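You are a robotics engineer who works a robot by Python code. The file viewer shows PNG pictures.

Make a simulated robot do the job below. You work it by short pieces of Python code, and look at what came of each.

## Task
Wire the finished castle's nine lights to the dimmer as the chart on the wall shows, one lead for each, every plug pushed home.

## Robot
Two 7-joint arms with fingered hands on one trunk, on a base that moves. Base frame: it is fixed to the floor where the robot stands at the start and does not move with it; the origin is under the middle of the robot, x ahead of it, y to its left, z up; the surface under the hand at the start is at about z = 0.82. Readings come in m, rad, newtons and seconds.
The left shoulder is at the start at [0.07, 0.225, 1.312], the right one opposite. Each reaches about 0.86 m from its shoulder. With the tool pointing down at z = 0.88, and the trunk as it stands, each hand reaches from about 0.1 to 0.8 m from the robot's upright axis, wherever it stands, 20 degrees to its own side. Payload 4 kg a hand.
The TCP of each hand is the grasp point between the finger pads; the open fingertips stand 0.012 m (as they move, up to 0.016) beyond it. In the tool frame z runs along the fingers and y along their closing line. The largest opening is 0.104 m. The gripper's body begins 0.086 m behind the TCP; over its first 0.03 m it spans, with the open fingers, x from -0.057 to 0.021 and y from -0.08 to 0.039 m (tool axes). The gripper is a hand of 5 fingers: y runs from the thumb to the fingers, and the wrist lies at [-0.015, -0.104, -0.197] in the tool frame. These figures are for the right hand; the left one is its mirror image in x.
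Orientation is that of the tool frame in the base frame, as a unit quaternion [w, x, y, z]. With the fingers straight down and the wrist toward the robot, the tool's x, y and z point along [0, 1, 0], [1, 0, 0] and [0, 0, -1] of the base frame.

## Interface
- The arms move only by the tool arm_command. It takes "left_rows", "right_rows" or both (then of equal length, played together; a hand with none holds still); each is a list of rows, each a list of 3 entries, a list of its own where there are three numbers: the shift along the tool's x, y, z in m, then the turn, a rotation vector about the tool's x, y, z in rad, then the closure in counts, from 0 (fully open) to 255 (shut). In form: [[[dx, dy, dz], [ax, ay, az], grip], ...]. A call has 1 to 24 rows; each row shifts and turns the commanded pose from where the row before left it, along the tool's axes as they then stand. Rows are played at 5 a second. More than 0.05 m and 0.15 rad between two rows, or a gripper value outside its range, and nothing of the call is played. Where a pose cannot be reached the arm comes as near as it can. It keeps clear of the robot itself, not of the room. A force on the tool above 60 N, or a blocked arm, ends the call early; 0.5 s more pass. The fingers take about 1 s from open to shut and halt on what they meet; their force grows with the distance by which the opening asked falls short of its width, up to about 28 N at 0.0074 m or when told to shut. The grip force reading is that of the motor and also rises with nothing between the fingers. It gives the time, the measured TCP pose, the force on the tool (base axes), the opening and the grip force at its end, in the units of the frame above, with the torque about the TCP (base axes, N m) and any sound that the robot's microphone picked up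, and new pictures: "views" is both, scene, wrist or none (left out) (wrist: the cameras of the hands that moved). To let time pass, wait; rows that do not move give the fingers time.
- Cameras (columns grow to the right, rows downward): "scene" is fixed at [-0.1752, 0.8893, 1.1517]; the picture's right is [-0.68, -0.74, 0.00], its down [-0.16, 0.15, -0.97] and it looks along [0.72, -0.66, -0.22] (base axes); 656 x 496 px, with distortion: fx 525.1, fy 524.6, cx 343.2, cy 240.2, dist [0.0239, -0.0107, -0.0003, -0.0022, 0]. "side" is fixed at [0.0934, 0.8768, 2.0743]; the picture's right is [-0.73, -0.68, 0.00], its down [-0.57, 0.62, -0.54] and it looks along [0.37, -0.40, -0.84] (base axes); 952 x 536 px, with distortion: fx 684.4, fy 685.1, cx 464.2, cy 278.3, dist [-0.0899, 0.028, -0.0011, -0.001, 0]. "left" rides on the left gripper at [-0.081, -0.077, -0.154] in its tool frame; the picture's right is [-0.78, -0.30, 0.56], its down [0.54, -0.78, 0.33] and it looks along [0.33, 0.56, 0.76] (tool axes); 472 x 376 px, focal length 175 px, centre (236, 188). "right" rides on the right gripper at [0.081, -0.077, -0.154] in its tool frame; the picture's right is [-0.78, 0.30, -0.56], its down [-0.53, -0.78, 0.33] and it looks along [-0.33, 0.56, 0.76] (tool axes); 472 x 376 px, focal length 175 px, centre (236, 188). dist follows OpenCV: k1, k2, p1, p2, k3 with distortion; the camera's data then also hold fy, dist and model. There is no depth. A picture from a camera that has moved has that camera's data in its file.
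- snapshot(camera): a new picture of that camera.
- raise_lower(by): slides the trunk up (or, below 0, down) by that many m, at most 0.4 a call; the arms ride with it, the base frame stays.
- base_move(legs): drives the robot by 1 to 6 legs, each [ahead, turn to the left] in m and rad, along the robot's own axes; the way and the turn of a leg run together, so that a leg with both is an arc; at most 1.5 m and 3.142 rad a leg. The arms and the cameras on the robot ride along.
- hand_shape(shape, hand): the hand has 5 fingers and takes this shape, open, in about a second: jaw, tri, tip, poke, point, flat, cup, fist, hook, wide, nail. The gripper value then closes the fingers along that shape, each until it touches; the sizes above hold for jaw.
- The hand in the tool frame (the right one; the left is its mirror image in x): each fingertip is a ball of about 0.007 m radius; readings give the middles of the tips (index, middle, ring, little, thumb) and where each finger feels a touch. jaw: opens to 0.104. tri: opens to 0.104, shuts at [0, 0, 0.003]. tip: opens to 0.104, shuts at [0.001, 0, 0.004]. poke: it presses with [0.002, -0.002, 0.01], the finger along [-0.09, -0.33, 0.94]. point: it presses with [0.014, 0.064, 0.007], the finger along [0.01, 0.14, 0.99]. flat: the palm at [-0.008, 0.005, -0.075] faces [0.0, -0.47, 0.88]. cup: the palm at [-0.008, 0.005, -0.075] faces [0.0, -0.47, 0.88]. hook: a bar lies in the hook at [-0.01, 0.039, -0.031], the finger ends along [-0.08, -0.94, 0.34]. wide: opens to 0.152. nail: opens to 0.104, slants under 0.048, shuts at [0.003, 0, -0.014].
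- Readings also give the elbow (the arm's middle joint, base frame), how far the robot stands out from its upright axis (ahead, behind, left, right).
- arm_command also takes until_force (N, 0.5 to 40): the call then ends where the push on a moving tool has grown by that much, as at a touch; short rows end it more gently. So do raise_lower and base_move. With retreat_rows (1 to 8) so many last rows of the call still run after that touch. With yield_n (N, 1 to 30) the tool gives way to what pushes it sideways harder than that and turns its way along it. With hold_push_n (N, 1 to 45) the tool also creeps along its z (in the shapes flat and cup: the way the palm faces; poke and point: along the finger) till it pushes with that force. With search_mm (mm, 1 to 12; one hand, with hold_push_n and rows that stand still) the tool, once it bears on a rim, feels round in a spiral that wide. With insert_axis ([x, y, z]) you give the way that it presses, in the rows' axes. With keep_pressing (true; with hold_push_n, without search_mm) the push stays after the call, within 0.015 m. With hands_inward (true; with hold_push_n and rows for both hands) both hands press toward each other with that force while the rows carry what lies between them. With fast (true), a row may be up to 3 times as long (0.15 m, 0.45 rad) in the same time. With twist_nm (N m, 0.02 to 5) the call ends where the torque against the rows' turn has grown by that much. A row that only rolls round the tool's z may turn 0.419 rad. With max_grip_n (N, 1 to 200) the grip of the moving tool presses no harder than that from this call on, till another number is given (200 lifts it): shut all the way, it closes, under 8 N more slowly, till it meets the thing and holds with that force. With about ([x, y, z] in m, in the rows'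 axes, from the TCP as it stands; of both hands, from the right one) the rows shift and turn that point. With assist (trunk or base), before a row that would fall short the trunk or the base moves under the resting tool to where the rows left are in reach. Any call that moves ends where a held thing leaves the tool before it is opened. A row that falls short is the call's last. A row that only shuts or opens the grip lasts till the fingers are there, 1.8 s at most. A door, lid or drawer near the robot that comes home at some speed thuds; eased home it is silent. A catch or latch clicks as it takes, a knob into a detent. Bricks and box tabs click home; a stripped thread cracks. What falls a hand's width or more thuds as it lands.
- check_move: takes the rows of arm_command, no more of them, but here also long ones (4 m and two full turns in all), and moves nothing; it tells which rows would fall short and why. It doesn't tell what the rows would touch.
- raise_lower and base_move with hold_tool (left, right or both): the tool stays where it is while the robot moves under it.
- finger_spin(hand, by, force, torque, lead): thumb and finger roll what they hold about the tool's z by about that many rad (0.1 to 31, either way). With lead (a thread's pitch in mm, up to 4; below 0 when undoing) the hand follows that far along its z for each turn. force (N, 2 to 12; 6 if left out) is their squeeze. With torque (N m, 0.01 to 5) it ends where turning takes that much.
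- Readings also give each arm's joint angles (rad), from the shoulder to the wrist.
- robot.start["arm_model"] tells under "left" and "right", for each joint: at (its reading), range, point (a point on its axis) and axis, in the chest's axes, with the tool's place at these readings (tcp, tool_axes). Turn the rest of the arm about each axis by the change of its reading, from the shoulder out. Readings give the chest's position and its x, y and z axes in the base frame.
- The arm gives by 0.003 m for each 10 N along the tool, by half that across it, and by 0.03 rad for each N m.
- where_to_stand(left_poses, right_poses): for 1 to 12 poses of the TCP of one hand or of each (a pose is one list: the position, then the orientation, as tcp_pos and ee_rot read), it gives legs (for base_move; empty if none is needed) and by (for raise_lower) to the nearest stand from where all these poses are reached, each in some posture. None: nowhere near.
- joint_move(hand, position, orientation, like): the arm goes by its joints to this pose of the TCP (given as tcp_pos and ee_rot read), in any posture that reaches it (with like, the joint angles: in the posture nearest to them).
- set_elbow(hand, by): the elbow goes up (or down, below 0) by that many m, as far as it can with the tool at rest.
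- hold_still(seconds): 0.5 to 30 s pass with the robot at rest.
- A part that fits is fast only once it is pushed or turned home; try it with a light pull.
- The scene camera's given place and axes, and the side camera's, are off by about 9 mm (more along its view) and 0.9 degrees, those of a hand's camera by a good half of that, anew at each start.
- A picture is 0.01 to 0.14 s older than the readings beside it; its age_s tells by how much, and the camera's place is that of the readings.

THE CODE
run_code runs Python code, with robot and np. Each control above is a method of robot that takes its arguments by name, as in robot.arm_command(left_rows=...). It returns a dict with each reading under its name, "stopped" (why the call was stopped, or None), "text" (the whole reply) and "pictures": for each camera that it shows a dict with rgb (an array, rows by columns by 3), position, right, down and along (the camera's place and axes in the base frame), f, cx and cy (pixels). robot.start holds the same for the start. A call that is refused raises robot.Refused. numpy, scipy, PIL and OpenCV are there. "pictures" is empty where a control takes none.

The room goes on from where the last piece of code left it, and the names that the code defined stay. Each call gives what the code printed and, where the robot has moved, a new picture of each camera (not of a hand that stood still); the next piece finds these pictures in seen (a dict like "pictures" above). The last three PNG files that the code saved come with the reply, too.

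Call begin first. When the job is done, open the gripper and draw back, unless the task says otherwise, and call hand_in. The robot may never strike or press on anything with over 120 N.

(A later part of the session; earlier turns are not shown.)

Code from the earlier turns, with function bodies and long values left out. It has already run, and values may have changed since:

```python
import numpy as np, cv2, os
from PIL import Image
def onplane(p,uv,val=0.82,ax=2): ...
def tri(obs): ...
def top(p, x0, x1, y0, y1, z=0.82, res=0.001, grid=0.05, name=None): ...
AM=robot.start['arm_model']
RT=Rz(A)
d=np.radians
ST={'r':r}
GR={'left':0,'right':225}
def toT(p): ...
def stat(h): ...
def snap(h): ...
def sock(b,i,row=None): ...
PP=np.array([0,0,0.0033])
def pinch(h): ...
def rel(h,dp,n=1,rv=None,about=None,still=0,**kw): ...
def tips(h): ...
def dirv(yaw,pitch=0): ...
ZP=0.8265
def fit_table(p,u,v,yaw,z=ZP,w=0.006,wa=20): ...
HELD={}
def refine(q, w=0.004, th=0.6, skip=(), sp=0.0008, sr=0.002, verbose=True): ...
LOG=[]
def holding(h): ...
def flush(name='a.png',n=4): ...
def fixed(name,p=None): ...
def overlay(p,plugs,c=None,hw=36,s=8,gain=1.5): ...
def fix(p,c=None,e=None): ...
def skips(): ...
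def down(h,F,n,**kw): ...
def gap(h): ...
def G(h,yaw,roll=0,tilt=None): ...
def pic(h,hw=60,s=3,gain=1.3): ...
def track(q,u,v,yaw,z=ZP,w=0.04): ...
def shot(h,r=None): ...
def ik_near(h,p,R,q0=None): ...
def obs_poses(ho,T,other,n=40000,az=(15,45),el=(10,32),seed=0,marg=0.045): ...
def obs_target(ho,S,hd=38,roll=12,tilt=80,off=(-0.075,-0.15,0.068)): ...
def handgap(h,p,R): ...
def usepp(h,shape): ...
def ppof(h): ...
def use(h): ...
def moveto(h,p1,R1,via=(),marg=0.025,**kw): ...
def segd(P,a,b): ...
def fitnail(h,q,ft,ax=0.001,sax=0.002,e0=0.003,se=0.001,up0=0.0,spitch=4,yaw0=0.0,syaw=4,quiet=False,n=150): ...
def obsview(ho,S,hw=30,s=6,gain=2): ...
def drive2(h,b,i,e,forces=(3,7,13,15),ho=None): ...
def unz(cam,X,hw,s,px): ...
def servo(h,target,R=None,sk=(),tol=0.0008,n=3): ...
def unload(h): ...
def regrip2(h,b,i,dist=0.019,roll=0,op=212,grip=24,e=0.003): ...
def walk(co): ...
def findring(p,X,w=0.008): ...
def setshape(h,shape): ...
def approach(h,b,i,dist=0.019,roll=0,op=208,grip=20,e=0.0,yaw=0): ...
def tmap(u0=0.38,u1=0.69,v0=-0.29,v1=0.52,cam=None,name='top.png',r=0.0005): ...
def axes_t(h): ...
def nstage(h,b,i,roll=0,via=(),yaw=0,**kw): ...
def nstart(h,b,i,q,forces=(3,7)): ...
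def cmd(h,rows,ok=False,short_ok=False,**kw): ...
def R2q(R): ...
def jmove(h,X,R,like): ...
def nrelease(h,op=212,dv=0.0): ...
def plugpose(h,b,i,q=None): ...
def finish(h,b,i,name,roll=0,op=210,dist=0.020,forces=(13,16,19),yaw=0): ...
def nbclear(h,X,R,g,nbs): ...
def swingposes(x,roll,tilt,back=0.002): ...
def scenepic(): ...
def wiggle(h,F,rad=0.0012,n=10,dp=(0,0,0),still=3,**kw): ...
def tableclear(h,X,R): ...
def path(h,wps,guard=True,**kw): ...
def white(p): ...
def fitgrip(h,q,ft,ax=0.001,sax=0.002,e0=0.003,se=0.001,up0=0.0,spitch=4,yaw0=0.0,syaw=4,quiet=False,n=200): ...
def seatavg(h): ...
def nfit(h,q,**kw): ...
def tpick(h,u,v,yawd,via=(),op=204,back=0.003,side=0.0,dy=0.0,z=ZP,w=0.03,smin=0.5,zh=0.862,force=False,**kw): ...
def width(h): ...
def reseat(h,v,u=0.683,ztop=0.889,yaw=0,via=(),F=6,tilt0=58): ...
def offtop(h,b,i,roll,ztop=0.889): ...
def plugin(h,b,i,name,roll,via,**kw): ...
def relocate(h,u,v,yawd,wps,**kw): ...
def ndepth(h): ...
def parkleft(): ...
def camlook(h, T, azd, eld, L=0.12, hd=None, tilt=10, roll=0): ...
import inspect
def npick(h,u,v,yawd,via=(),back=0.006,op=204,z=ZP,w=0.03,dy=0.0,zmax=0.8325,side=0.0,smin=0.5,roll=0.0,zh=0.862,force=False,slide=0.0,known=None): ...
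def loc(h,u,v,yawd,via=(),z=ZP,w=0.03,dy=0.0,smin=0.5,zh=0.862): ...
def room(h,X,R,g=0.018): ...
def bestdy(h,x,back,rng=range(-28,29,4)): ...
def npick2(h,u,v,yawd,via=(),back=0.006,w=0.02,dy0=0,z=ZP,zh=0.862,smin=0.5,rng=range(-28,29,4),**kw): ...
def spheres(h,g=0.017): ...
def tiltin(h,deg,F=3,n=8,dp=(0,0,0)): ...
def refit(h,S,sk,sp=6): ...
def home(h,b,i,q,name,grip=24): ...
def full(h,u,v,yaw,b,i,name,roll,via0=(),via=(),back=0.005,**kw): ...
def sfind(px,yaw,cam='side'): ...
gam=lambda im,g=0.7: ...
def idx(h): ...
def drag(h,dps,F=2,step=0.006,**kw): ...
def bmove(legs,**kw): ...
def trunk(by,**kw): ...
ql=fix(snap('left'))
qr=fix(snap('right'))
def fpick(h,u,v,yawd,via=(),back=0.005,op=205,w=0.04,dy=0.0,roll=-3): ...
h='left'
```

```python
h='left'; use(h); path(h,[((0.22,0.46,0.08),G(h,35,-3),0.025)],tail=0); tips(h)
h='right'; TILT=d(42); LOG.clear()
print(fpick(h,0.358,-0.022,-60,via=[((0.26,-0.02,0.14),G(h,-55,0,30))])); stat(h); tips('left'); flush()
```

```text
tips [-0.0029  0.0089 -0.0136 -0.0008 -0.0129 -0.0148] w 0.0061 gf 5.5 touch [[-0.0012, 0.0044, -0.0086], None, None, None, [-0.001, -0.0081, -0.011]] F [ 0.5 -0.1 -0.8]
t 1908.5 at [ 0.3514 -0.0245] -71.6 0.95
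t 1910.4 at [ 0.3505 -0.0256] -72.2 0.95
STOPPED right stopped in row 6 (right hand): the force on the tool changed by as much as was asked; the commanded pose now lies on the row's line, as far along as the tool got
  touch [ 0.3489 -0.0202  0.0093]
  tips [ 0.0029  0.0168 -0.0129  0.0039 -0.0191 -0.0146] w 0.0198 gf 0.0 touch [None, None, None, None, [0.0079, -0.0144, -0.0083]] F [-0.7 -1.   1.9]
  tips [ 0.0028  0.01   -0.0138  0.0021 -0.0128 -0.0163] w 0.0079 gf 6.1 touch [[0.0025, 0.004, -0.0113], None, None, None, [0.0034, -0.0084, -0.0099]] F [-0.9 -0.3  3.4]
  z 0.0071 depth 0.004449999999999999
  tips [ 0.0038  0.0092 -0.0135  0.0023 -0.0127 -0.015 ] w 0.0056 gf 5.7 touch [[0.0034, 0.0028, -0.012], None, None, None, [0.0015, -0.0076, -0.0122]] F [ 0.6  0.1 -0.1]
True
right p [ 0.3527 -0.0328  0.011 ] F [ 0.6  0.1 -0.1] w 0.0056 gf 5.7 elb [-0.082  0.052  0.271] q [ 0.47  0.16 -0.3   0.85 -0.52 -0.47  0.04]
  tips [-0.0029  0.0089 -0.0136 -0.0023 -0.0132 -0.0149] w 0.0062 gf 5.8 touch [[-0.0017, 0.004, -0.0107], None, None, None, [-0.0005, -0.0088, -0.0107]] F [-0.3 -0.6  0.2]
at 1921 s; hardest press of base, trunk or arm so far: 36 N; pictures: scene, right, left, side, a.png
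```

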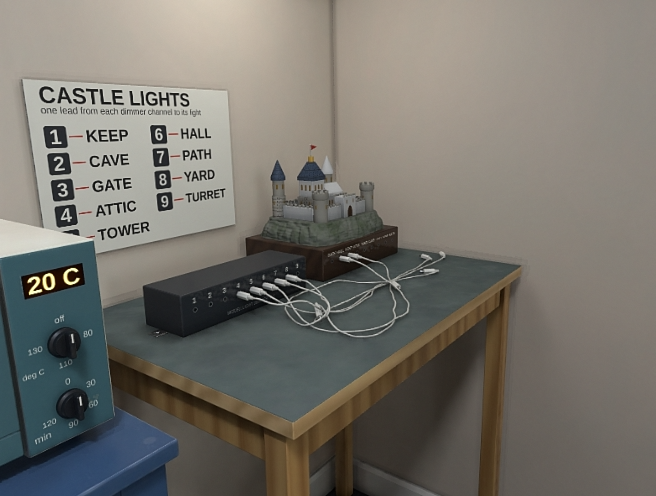

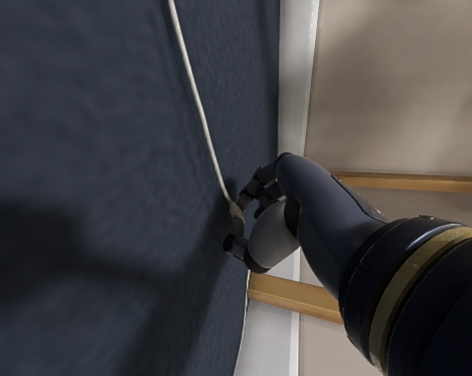

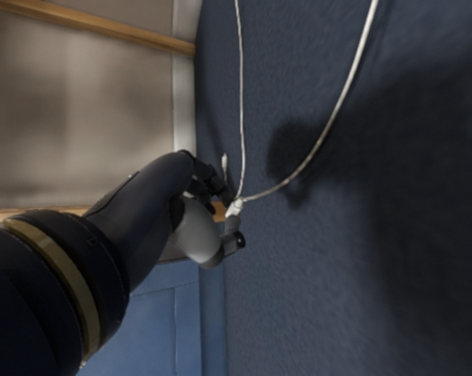

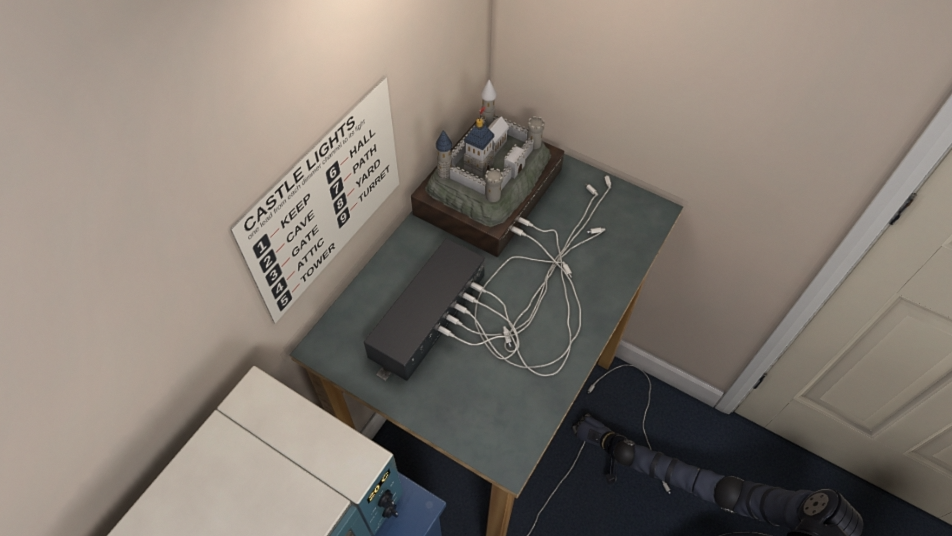

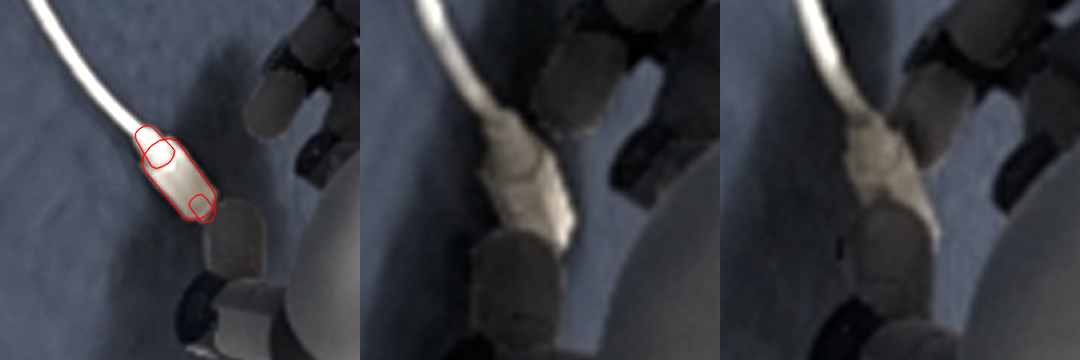

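```python
TL={'left':37,'right':42}
h='right'; path(h,[((0.33,-0.04,0.06),G(h,-60,-3,42),0.02),((0.16,-0.07,0.26),G(h,-35,0,60),0.03)],tail=0); tips(h)
h='left'; path(h,[((0.17,0.45,0.27),G(h,10,0,60),0.03)],tail=0); tips(h)
trunk(0.38); trunk(0.378); tips('left'); tips('right'); stat('left'); stat('right')
def simpath(h,wps):
    use(h); qq=None
    for X,R in wps:
        qq,err,pts=ik_near(h,np.array(X)-R@PP,R,qq); print(h,np.round(qq,2),round(err,4),'elb',np.round(pts[3],2))
simpath('left',[((0.17,0.45,z),G('left',10,ro,t)) for z,ro,t in ((1.2,0,75),(1.4,0,90),(1.6,0,110))])
simpath('right',[((0.12,-0.10,z),G('right',-25,ro,t)) for z,ro,t in ((1.2,0,75),(1.4,0,90),(1.6,0,110))])
print(AM['left']['range'])
```

```text
tips [ 0.0038  0.0092 -0.0135  0.0023 -0.0127 -0.015 ] w 0.005 gf 6.0 touch [[0.0009, 0.003, -0.0087], None, None, None, [-0.0001, -0.0083, -0.0104]] F [-0.1  0.3 -0.4]
  tips [-0.0036  0.0091 -0.0132 -0.0013 -0.0126 -0.0151] w 0.006 gf 5.0 touch [[-0.0006, 0.0042, -0.0103], None, None, None, [-0.0011, -0.0082, -0.0095]] F [-0.1 -0.6 -0.9]
chest z 0.9325 None None
chest z 1.309 None None
  tips [-0.0036  0.0091 -0.0132 -0.0013 -0.0126 -0.0151] w 0.006 gf 5.5 touch [[-0.001, 0.0041, -0.0087], None, None, None, [-0.0012, -0.0078, -0.01]] F [-0.2 -1.   0.2]
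  tips [ 0.0038  0.0092 -0.0135  0.0023 -0.0127 -0.015 ] w 0.0054 gf 5.2 touch [[0.0018, 0.0036, -0.0111], None, None, None, [0.0015, -0.0078, -0.0119]] F [ 0.3 -0.1  0.1]
left p [0.1802 0.4529 1.0205] F [-0.2 -1.   0.2] w 0.006 gf 5.5 elb [-0.003  0.824  1.226] q [ 1.12  1.06 -1.89  2.42 -0.37 -1.01  0.4 ]
right p [ 0.1729 -0.0776  1.0117] F [ 0.3 -0.1  0.1] w 0.0054 gf 5.2 elb [-0.299 -0.191  1.197] q [-0.4   1.22 -0.06  2.14  0.04 -0.39 -0.14]
left [ 1.8   1.13 -2.02  2.46  0.01 -0.79  0.27] 0.067 elb [-0.    0.84  1.34]
left [ 2.45  1.04 -1.79  2.46  0.87 -1.02 -0.08] 0.0414 elb [-0.04  0.82  1.45]
left [ 2.63  1.01 -1.68  2.3   0.76 -0.94 -0.26] 0.0 elb [-0.07  0.82  1.48]
right [-0.66  0.93  0.84  2.34  1.39 -0.6  -1.54] 0.0002 elb [-0.37 -0.14  1.15]
right [-0.44  1.19  1.14  2.31  1.46 -0.74 -1.35] 0.0 elb [-0.31 -0.19  1.21]
right [-0.32  1.55  1.27  2.03  1.53 -0.62 -1.4 ] 0.0 elb [-0.26 -0.21  1.32]
[[-1.15192, 2.96706], [-0.40143, 2.56563], [-2.56563, 2.56563], [0.03491, 2.51327], [-2.86234, 2.86234], [-2.00713, 2.00713], [-3.00197, 3.00197]]
at 1942 s; hardest press of base, trunk or arm so far: 36 N; pictures: scene, right, left, side
```

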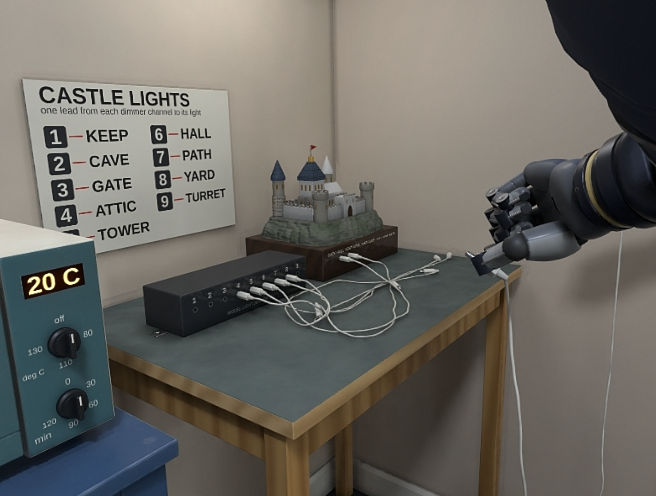

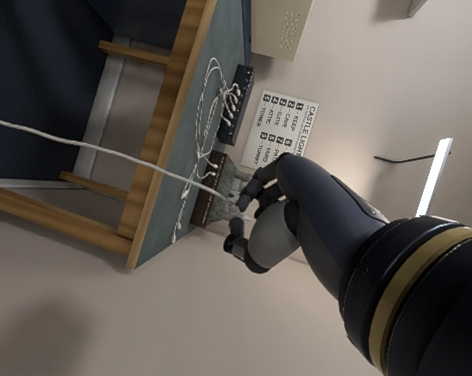

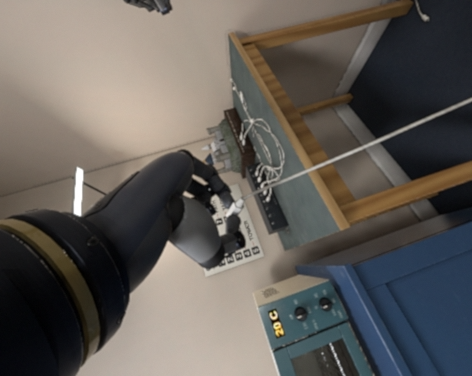

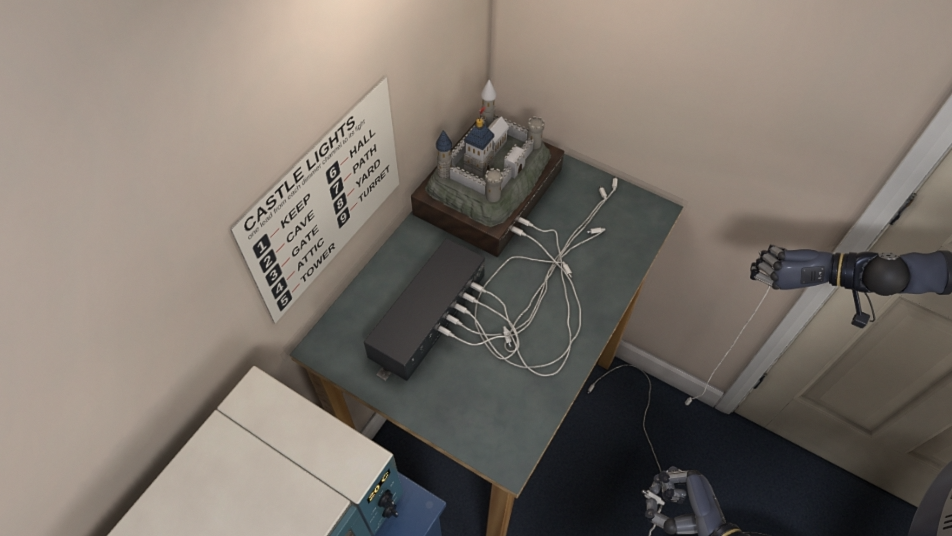

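```python
ql=fix(snap('left')); qr=fix(snap('right')); sd=fixed('side',toT(seen['side']))
print('lamp arm top',tri([(ql,(84,181)),(qr,(434,156))]))
for px in ((445,139),(420,215)): print([np.round(onplane(qr,px,z),2) for z in (1.6,1.8,2.0)])
for px in ((80,168),(77,212)): print([np.round(onplane(ql,px,z),2) for z in (1.6,1.8,2.0)])
X=pinch('right'); print(X,[np.round(onplane(sd,(689,403),z),3) for z in (0.25,0.3,0.35)])
Image.fromarray(np.hstack([cv2.resize(c['rgb'],None,fx=1.8,fy=1.8,interpolation=cv2.INTER_CUBIC) for c in (ql,qr)])).save('a.png')
```

```text
lamp arm top (array([0.4182, 0.1553, 1.3939]), [array([-1.4, -0.1]), array([-1.9, -0.1])])
[array([0.64, 0.32, 1.6 ]), array([0.86, 0.45, 1.8 ]), array([1.09, 0.57, 2.  ])]
[array([0.64, 0.05, 1.6 ]), array([0.87, 0.08, 1.8 ]), array([1.09, 0.11, 2.  ])]
[array([ 0.64, -0.1 ,  1.6 ]), array([ 0.87, -0.32,  1.8 ]), array([ 1.1 , -0.53,  2.  ])]
[array([0.64, 0.11, 1.6 ]), array([ 0.87, -0.02,  1.8 ]), array([ 1.1 , -0.16,  2.  ])]
[ 0.1618 -0.0702  1.0165] [array([ 0.115, -0.139,  0.25 ]), array([ 0.119, -0.112,  0.3  ]), array([ 0.123, -0.086,  0.35 ])]
at 1947 s; hardest press of base, trunk or arm so far: 36 N; pictures: a.png
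```

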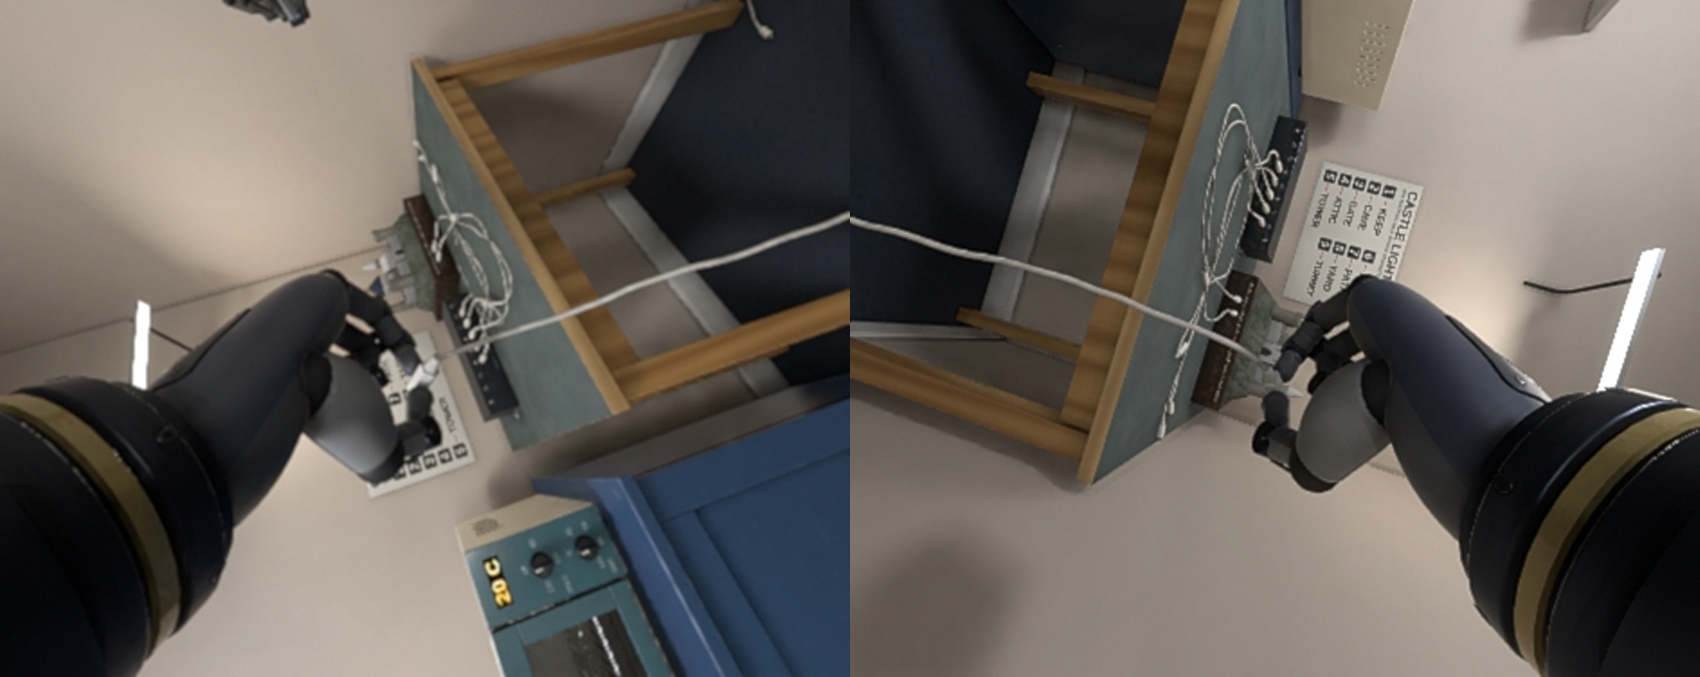

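```python
h='left'; path(h,[((0.26,0.45,1.12),G(h,8,0,68),0.035),((0.275,0.45,1.32),G(h,5,0,82),0.035),((0.24,0.45,1.47),G(h,5,0,95),0.035),((0.16,0.46,1.57),G(h,5,0,100),0.035)],tail=1,views='wrist'); tips(h); stat(h); ql2=fix(shot(h))
h='right'; path(h,[((0.17,-0.10,1.25),G(h,-30,0,80),0.035),((0.12,-0.10,1.57),G(h,-30,0,100),0.035)],tail=1,views='wrist'); tips(h); stat(h); qr2=fix(shot(h))
Image.fromarray(np.hstack([cv2.resize(c['rgb'],None,fx=1.8,fy=1.8,interpolation=cv2.INTER_CUBIC) for c in (ql2,qr2)])).save('a.png')
```

```text
tips [-0.0036  0.0091 -0.0132 -0.0019 -0.0143 -0.0151] w 0.0061 gf 5.8 touch [[-0.002, 0.0032, -0.0084], None, None, None, [-0.0012, -0.0075, -0.0108]] F [-0.1  0.4 -1. ]
left p [0.1722 0.4619 1.5779] F [-0.1  0.4 -1. ] w 0.0061 gf 5.8 elb [-0.055  0.833  1.441] q [ 2.45  1.1  -1.44  2.32  1.02 -0.96 -0.4 ]
  tips [ 0.0038  0.0081 -0.0133  0.0033 -0.013  -0.0151] w 0.0054 gf 5.4 touch [[0.0039, 0.0034, -0.0108], None, None, None, [0.0033, -0.0075, -0.0125]] F [ 0.2  0.2 -1. ]
right p [ 0.135  -0.1084  1.5757] F [ 0.2  0.2 -1. ] w 0.0054 gf 5.4 elb [-0.264 -0.214  1.325] q [-0.49  1.57  1.44  2.07  1.41 -0.8  -1.17]
at 1961 s; hardest press of base, trunk or arm so far: 36 N; pictures: scene, right, left, side, a.png
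```

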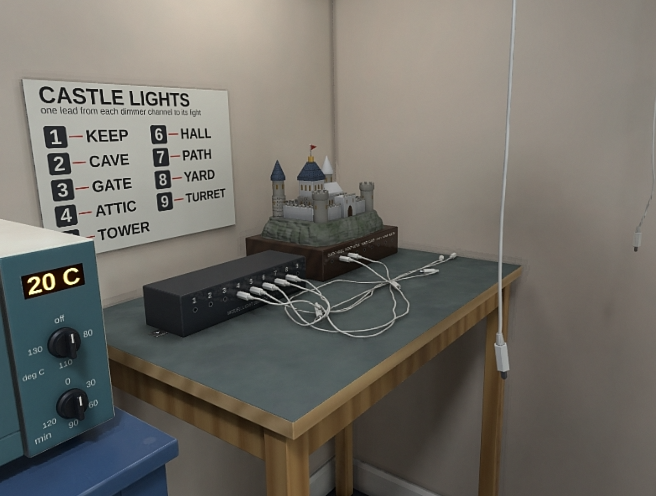

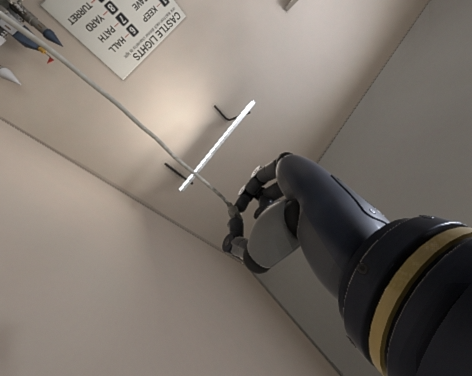

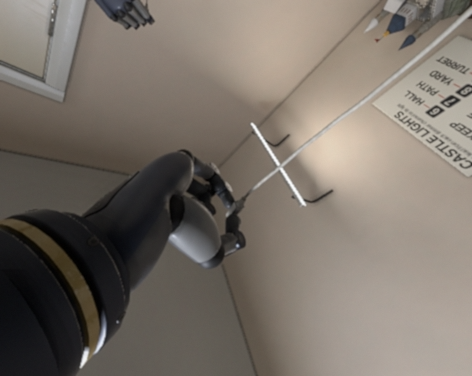

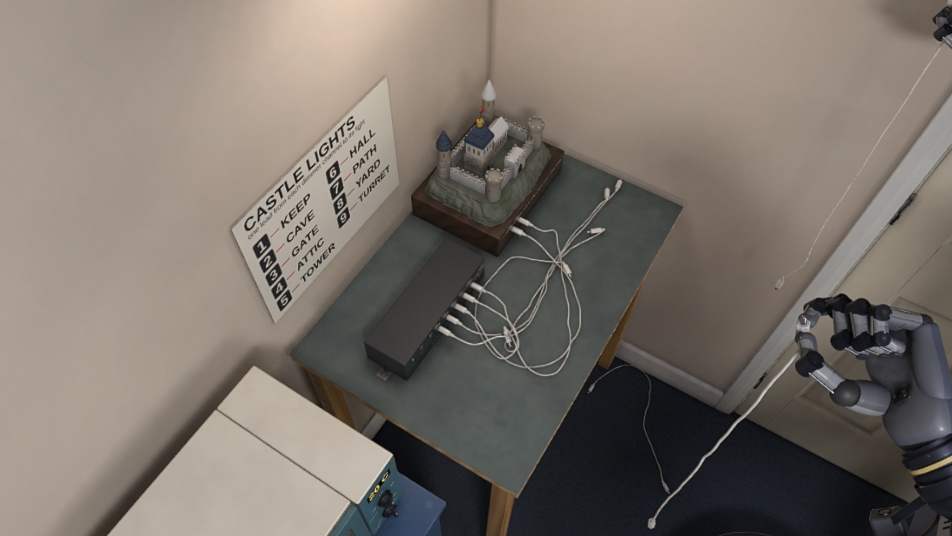

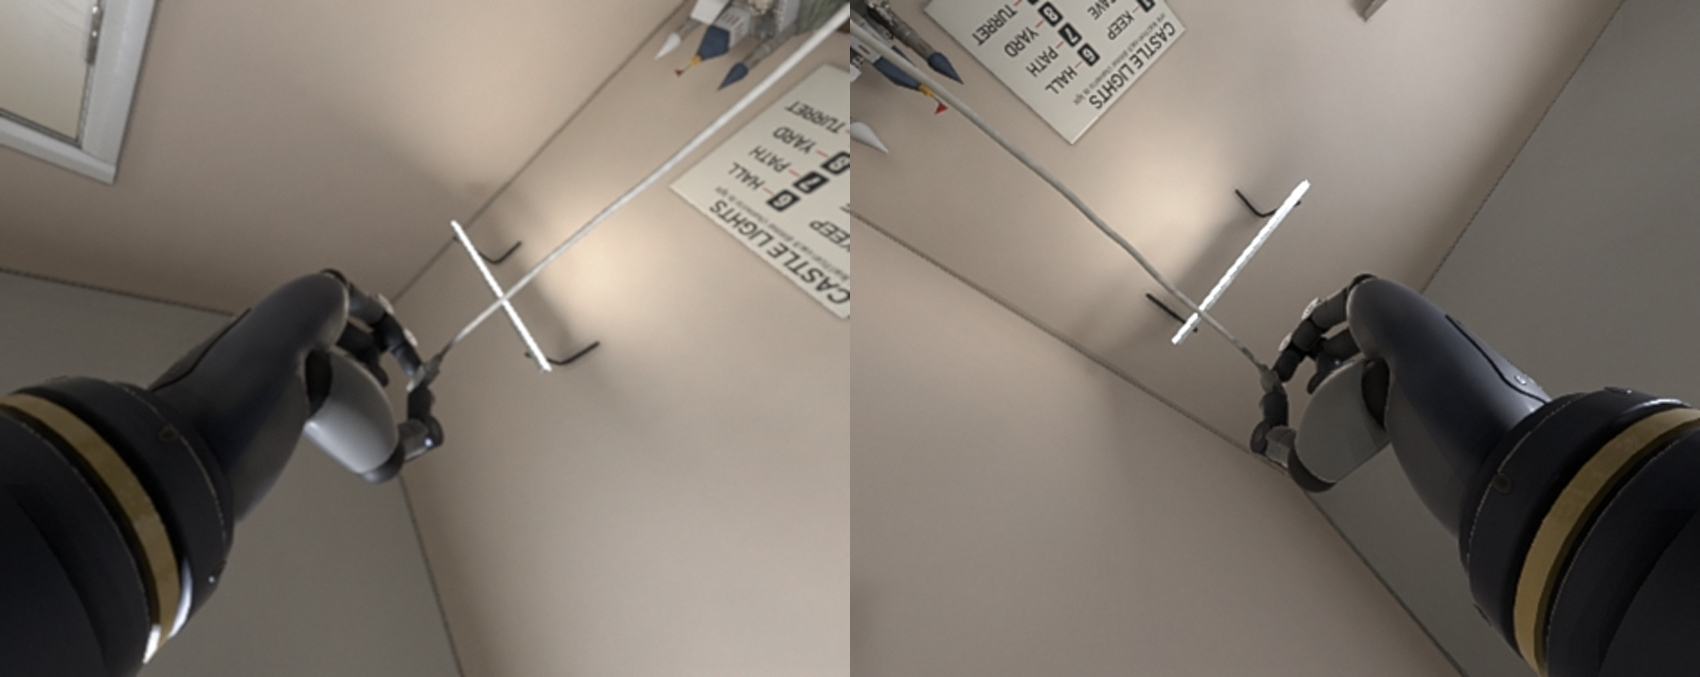

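```python
print('lamp',tri([(ql2,(304,205)),(qr2,(254,101))])[0],tri([(ql2,(252,123)),(qr2,(180,190))])[0])
sc=fixed('scene',toT(seen['scene'])); sd=fixed('side',toT(seen['side']))
Pl=tri([(sc,(504,378)),(sd,(651,527))]); Pr=tri([(sc,(636,251)),(sd,(777,289))]); print(Pl,Pr)
if min(Pl[0][2],Pr[0][2])>0.86:
    bmove([[0,0.05],[0.338,0]]); tips('left'); tips('right'); stat('left'); stat('right')
```

```text
lamp [0.6852 0.3553 1.6498] [ 0.6941 -0.1494  1.6488]
(array([0.1366, 0.4621, 0.9208]), [array([ 2. , -0.2]), array([-1., -0.])]) (array([ 0.1087, -0.1033,  0.9257]), [array([ 1.3, -0.1]), array([-0.9, -0.1])])
base [0.049 0.326] hd -3.1 None None [0.477, 0.27, 0.574, 0.62]
  tips [-0.0036  0.0091 -0.0132 -0.0032 -0.0136 -0.0139] w 0.0061 gf 5.9 touch [[-0.0019, 0.0037, -0.01], None, None, None, [-0.0013, -0.0084, -0.0102]] F [ 0.1 -0.1 -0.7]
  tips [ 0.0043  0.0084 -0.0133  0.0017 -0.0126 -0.0155] w 0.0051 gf 5.5 touch [[0.0037, 0.0033, -0.011], None, None, None, [0.0036, -0.0071, -0.013]] F [-0.1 -0.5 -0.8]
left p [0.5026 0.4684 1.5762] F [ 0.1 -0.1 -0.7] w 0.0061 gf 5.9 elb [0.252 0.827 1.441] q [ 2.45  1.1  -1.44  2.32  1.02 -0.96 -0.41]
right p [ 0.4971 -0.1021  1.5745] F [-0.1 -0.5 -0.8] w 0.0051 gf 5.5 elb [ 0.102 -0.23   1.327] q [-0.49  1.57  1.44  2.07  1.41 -0.8  -1.17]
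at 1970 s; hardest press of base, trunk or arm so far: 36 N; pictures: scene, right, left, side
```

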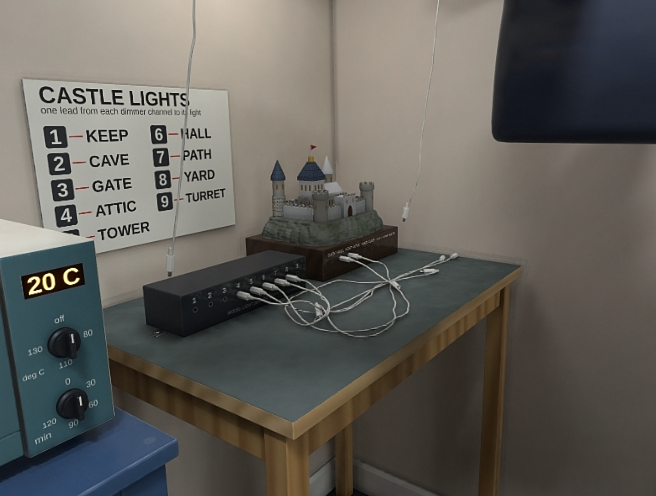

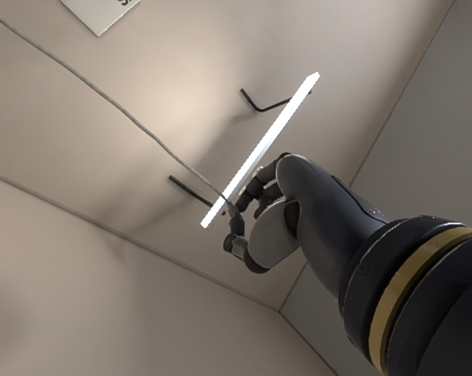

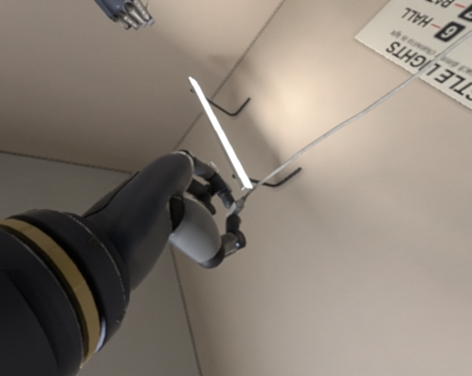

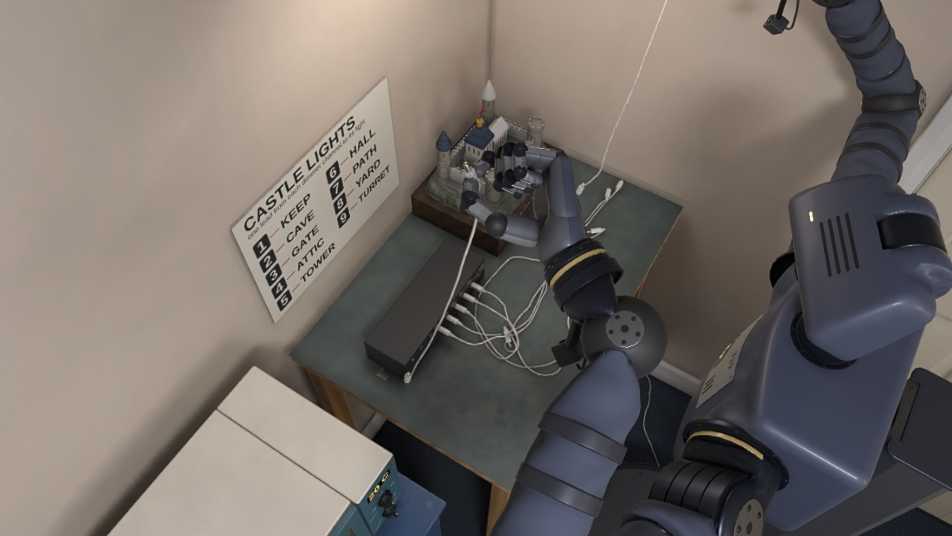

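```python
h='left'; TILT=d(37); use(h)
W=[((0.52,0.43,1.50),G(h,-10,0,75)),((0.50,0.37,1.39),G(h,-20,0,58)),((0.47,0.28,1.27),G(h,-20,0,48)),((0.46,0.17,1.13),G(h,-15,0,42)),((0.52,0.09,1.0),G(h,-10,-5,38)),((0.585,0.045,0.895),G(h,0,-15,37))]
simpath(h,W+[(sock('C',1)-[0.015,0,0],G(h,0,-20,33))])
r=robot.hold_still(seconds=2); ST['r']=r
path(h,[W[0]+(0.02,)],tail=4,views='scene'); Image.fromarray(ST['r']['pictures']['scene']['rgb']).save('a.png'); tips(h)
```

```text
left [ 2.24  1.08 -1.38  2.13  1.64 -0.8  -0.79] 0.0 elb [0.28 0.82 1.42]
left [ 2.1   0.98 -1.45  2.2   1.77 -0.75 -0.8 ] 0.0 elb [0.32 0.8  1.41]
left [ 1.88  0.69 -1.52  2.29  1.25 -0.77 -0.27] 0.0001 elb [0.4  0.73 1.39]
left [ 1.51  0.26 -1.63  2.1   0.7  -0.95  0.09] 0.0 elb [0.46 0.6  1.29]
left [ 1.23  0.05 -1.71  1.59  0.49 -0.68  0.09] 0.0 elb [0.45 0.53 1.2 ]
left [ 0.89 -0.16 -1.54  0.98  0.15 -0.34  0.16] 0.0 elb [0.38 0.46 1.11]
left [ 0.93 -0.35 -1.6   0.4  -0.22  0.13  0.68] 0.0131 elb [0.37 0.41 1.13]
  tips [-0.0036  0.0091 -0.0132 -0.0029 -0.0132 -0.0144] w 0.0061 gf 5.9 touch [[-0.0001, 0.0028, -0.0084], None, None, None, [-0.0004, -0.0071, -0.0088]] F [ 0.2 -0.2  0.1]
at 1980 s; hardest press of base, trunk or arm so far: 36 N; pictures: scene, left, side, a.png
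```

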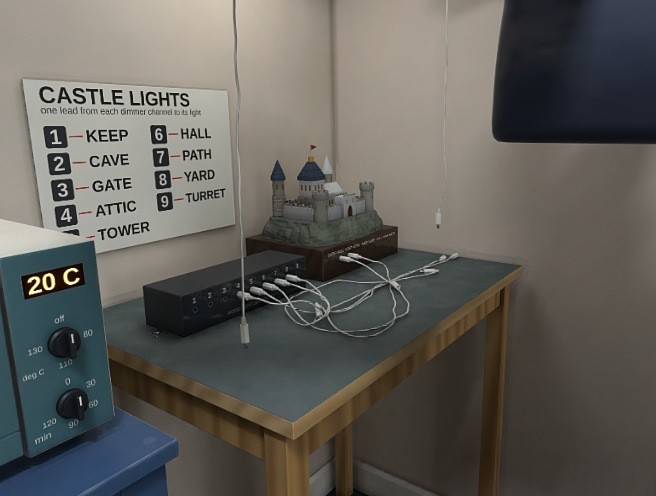

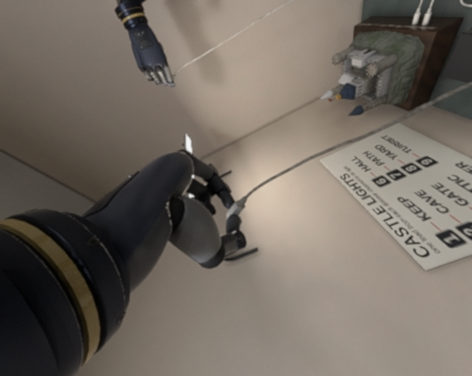

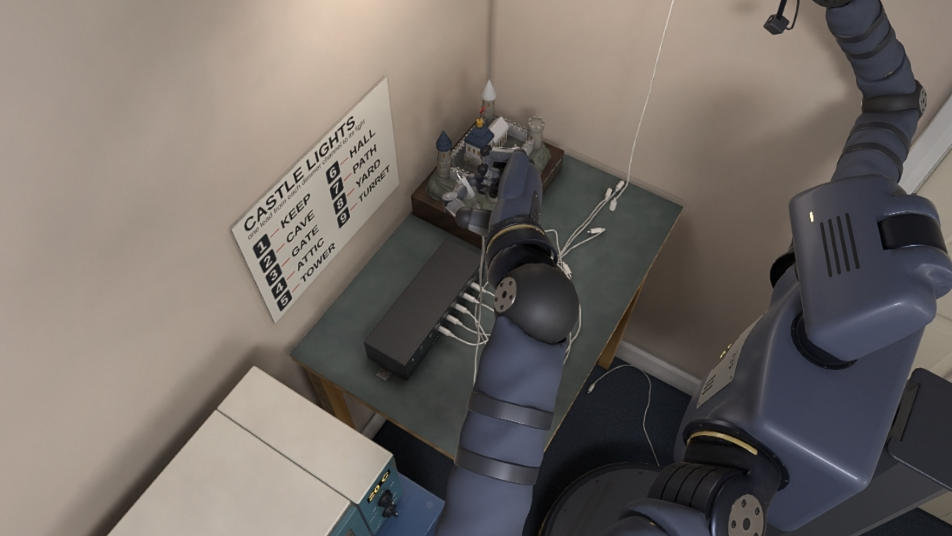

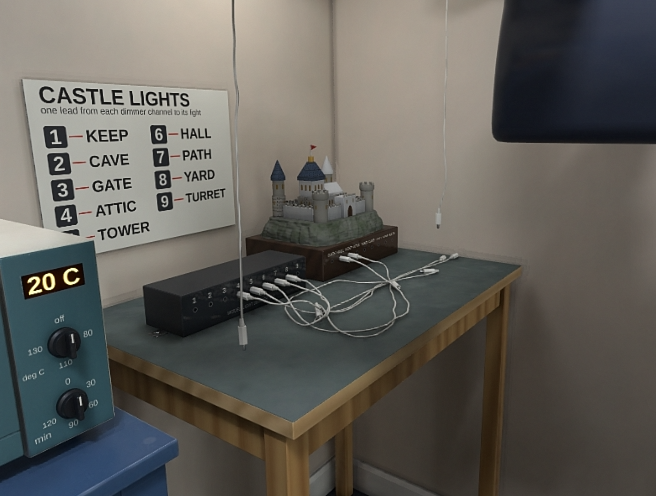

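```python
LOG.clear()
path(h,[((0.52,0.425,1.465),G(h,-12,0,70),0.015)]+[w+(0.025,) for w in W[1:5]],tail=1); tips(h)
trunk(-0.065); path(h,[W[5]+(0.02,)],tail=1,views='wrist'); tips(h); stat(h)
q=refine(fix(shot(h)),skip=skips(),sp=0.0006,sr=0.001); nfit(h,q,spitch=12,up0=5); flush()
```

```text
tips [-0.0036  0.0091 -0.0132 -0.0034 -0.0128 -0.015 ] w 0.0061 gf 5.3 touch [[-0.0009, 0.004, -0.0093], None, None, None, [-0.0008, -0.0082, -0.009]] F [-0.2 -0.1 -0.2]
chest z 1.2467 None None
  tips [-0.0036  0.0091 -0.0132 -0.0023 -0.0141 -0.0147] w 0.0047 gf 5.7 touch [[-0.0011, 0.0039, -0.0083], None, None, None, [0.0, -0.0084, -0.0086]] F [-0.6 -0.3  0.8]
left p [0.5939 0.041  0.8877] F [-0.6 -0.3  0.8] w 0.0047 gf 5.7 elb [0.416 0.479 1.086] q [ 1.07 -0.11 -1.62  1.17  0.28 -0.48  0.24]
rings [('D', 9)] shift mm [0.1 0.2 0.2] res 0.02
  nailfit: ax 6.2 e 2.3 yaw 2.0 noseup -0.1 score 1.1
at 1996 s; hardest press of base, trunk or arm so far: 36 N; pictures: scene, right, left, side, a.png
```

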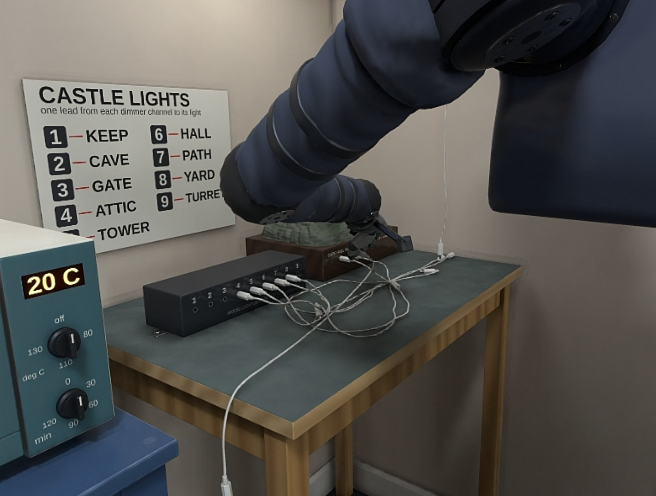

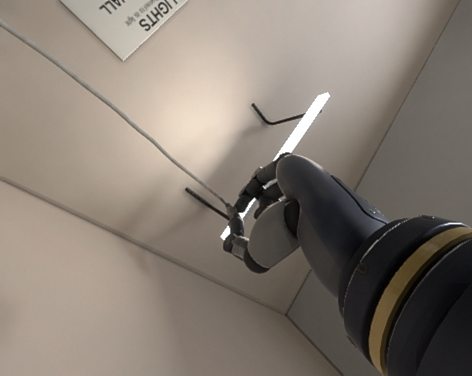

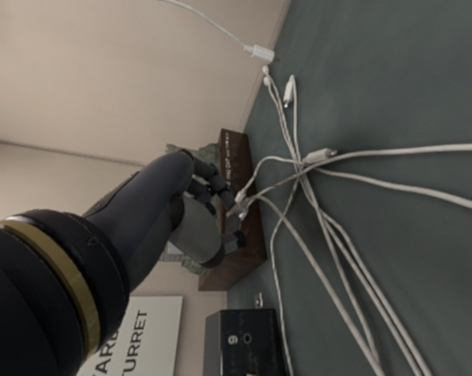

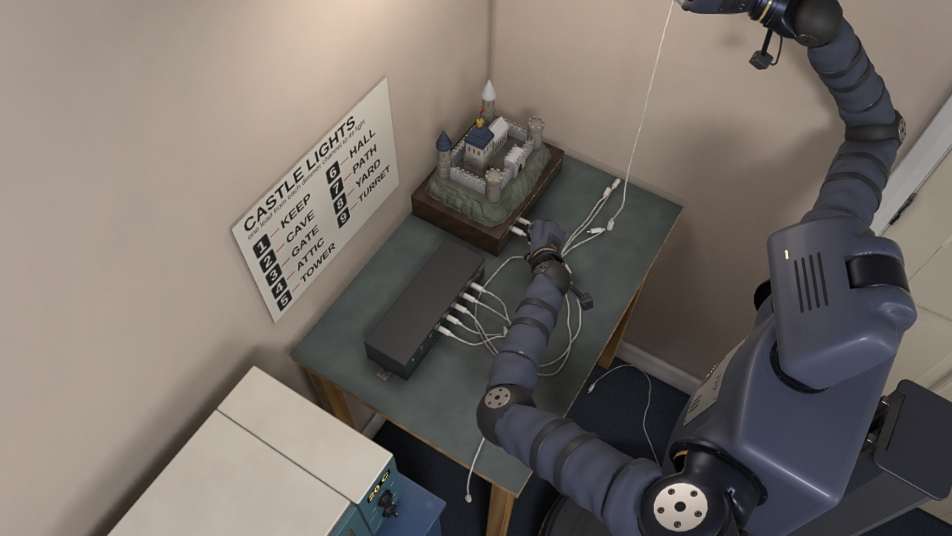

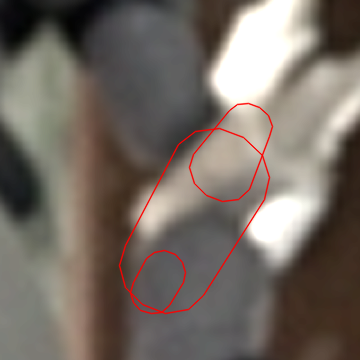

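```python
LOG.clear()
path(h,[((0.60,0.075,0.875),G(h,0,-15,25),0.02)],tail=1,views='wrist'); tips(h)
q=refine(fix(shot(h)),skip=skips(),sp=0.0006,sr=0.001)
for up in (5,20,35): nfit(h,q,spitch=8,up0=up,sax=0.003)
pic(h,25,7,1.5); flush(); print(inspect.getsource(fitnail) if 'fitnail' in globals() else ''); 
```

```text
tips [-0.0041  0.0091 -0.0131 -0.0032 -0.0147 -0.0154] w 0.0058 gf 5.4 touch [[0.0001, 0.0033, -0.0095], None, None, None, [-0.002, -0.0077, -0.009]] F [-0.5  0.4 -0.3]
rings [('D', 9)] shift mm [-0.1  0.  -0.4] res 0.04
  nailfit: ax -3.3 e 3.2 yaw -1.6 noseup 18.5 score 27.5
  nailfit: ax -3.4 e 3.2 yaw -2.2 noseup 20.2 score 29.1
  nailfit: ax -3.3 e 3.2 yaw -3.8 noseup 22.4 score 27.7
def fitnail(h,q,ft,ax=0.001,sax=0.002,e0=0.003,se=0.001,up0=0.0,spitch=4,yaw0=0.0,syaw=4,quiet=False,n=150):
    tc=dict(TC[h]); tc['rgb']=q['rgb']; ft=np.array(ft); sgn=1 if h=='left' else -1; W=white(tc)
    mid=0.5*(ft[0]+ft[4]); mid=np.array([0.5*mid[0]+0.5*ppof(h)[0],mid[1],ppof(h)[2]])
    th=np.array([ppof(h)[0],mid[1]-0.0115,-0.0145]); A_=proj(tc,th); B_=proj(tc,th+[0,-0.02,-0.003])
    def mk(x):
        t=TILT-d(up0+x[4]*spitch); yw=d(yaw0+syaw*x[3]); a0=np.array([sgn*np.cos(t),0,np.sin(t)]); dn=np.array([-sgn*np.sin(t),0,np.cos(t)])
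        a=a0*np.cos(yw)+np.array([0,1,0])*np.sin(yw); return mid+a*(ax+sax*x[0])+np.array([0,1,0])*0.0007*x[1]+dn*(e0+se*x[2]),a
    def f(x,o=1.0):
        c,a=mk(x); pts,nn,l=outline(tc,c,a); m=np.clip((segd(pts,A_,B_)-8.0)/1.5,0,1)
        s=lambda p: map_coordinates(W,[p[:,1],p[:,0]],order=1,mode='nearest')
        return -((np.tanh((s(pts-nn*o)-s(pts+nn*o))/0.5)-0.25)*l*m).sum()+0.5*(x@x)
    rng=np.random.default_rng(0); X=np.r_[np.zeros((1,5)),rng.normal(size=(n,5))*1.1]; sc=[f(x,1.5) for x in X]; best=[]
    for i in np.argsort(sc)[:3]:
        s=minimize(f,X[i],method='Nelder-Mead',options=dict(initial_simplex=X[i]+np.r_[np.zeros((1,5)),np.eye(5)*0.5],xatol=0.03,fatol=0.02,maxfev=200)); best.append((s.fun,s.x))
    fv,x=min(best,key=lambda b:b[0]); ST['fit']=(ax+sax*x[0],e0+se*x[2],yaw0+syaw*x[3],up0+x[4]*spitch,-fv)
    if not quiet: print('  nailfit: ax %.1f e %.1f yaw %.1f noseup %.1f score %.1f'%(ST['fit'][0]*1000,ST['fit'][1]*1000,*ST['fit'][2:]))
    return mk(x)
at 2003 s; hardest press of base, trunk or arm so far: 36 N; pictures: scene, left, side, a.png
```

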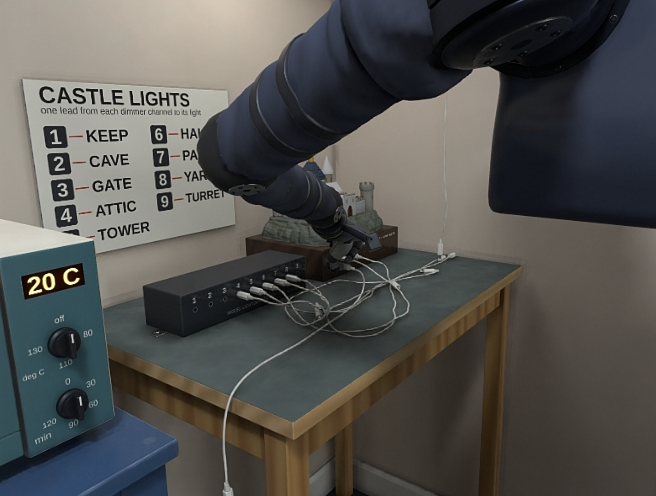

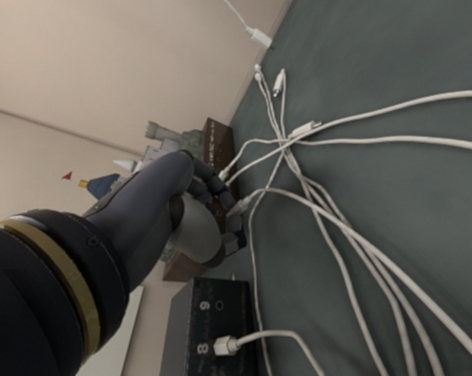

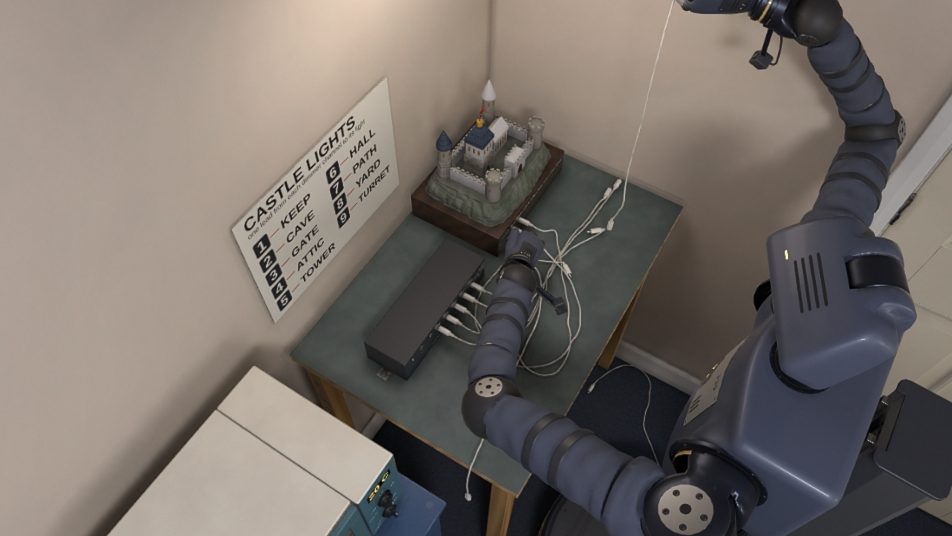

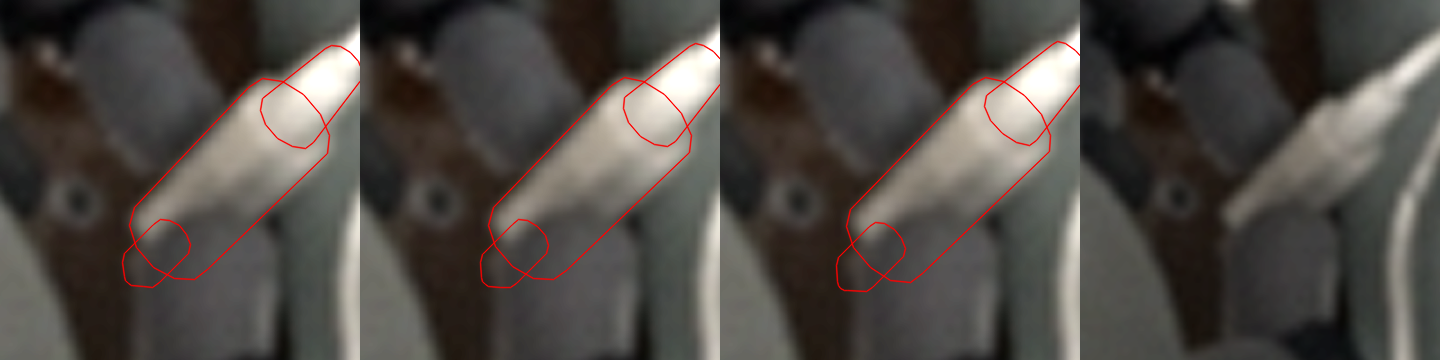

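```python
def regrip_table(h,u,v,yaw,tilt0,ax,via=(),back=0.005,w=0.008):
    use(h); path(h,list(via)+[((u,v,0.842),G(h,yaw,-3,tilt0),0.015),((u,v,0.834),None,0.004)],tail=1,ok=True); tips(h)
    down(h,3,4); print('  set down',pinch(h)); GR[h]=208; down(h,1,3)
    X=pinch(h); c=X+dirv(d(yaw))*ax
    path(h,[(X+[0,0,0.006],None,0.006),(np.r_[(c-dirv(d(yaw))*back)[:2],0.842],G(h,yaw,-3))],tail=1,views='wrist'); q=fix(shot(h))
    x,s=track(q,c[0],c[1],d(yaw),w=w); print('  at',x[:2],np.degrees(x[2]),s); LOG.append(overlay(q,[(np.r_[x[:2],ZP],dirv(x[2]))],hw=45,s=4))
    if s<0.45: print('NOT FOUND'); return False
    return npick(h,x[0],x[1],np.degrees(x[2]),back=back,known=True,roll=-3,op=205)
LOG.clear(); TILT=d(37)
ok=regrip_table(h,0.60,0.095,-10,20,-0.003); print(ok)
if ok and width(h)>0.005:
    q=nstage(h,'C',1,roll=-20,via=[((0.60,0.07,0.865),G(h,-3,-12),0.015)]); ST['q']=q
stat(h); flush(n=5)
```

```text
tips [-0.0038  0.0088 -0.0132 -0.0024 -0.0128 -0.0148] w 0.0058 gf 5.3 touch [[0.0, 0.003, -0.0087], None, None, None, [-0.0016, -0.008, -0.0107]] F [ 0.4 -0.5 -0.8]
  set down [0.5946 0.0958 0.829 ]
  at [0.5932 0.097 ] -25.21996310175372 0.7104096412476076
  >> heard thud
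STOPPED left stopped in row 1 (right hand): the held thing left the tool; the commanded pose is now the measured one
left p [0.5982 0.0936 0.8321] F [-0.1 -0.1  0.3] w 0.0203 gf 0.1 elb [0.409 0.507 1.07 ] q [ 1.01 -0.03 -1.58  1.14  0.71 -0.47 -0.45]
Traceback (most recent call last):
  File "code136", line 10, in path
    return _path0(h,wps,**kw)
  File "code40", line 17, in path
    r=cmd(h,rows[i:i+24],**k2)
  File "code129", line 2, in cmd
    r=_cmd0(h,rows,ok=ok,**kw)
  File "code10", line 10, in cmd
    if not ok: stat(h); raise Halt(r['stopped'])
                        ^^^^^^^^^^^^^^^^^^^^^^^^
Halt: stopped in row 1 (right hand): the held thing left the tool; the commanded pose is now the measured one
at 2017 s; hardest press of base, trunk or arm so far: 36 N; pictures: scene, right, left, side
```

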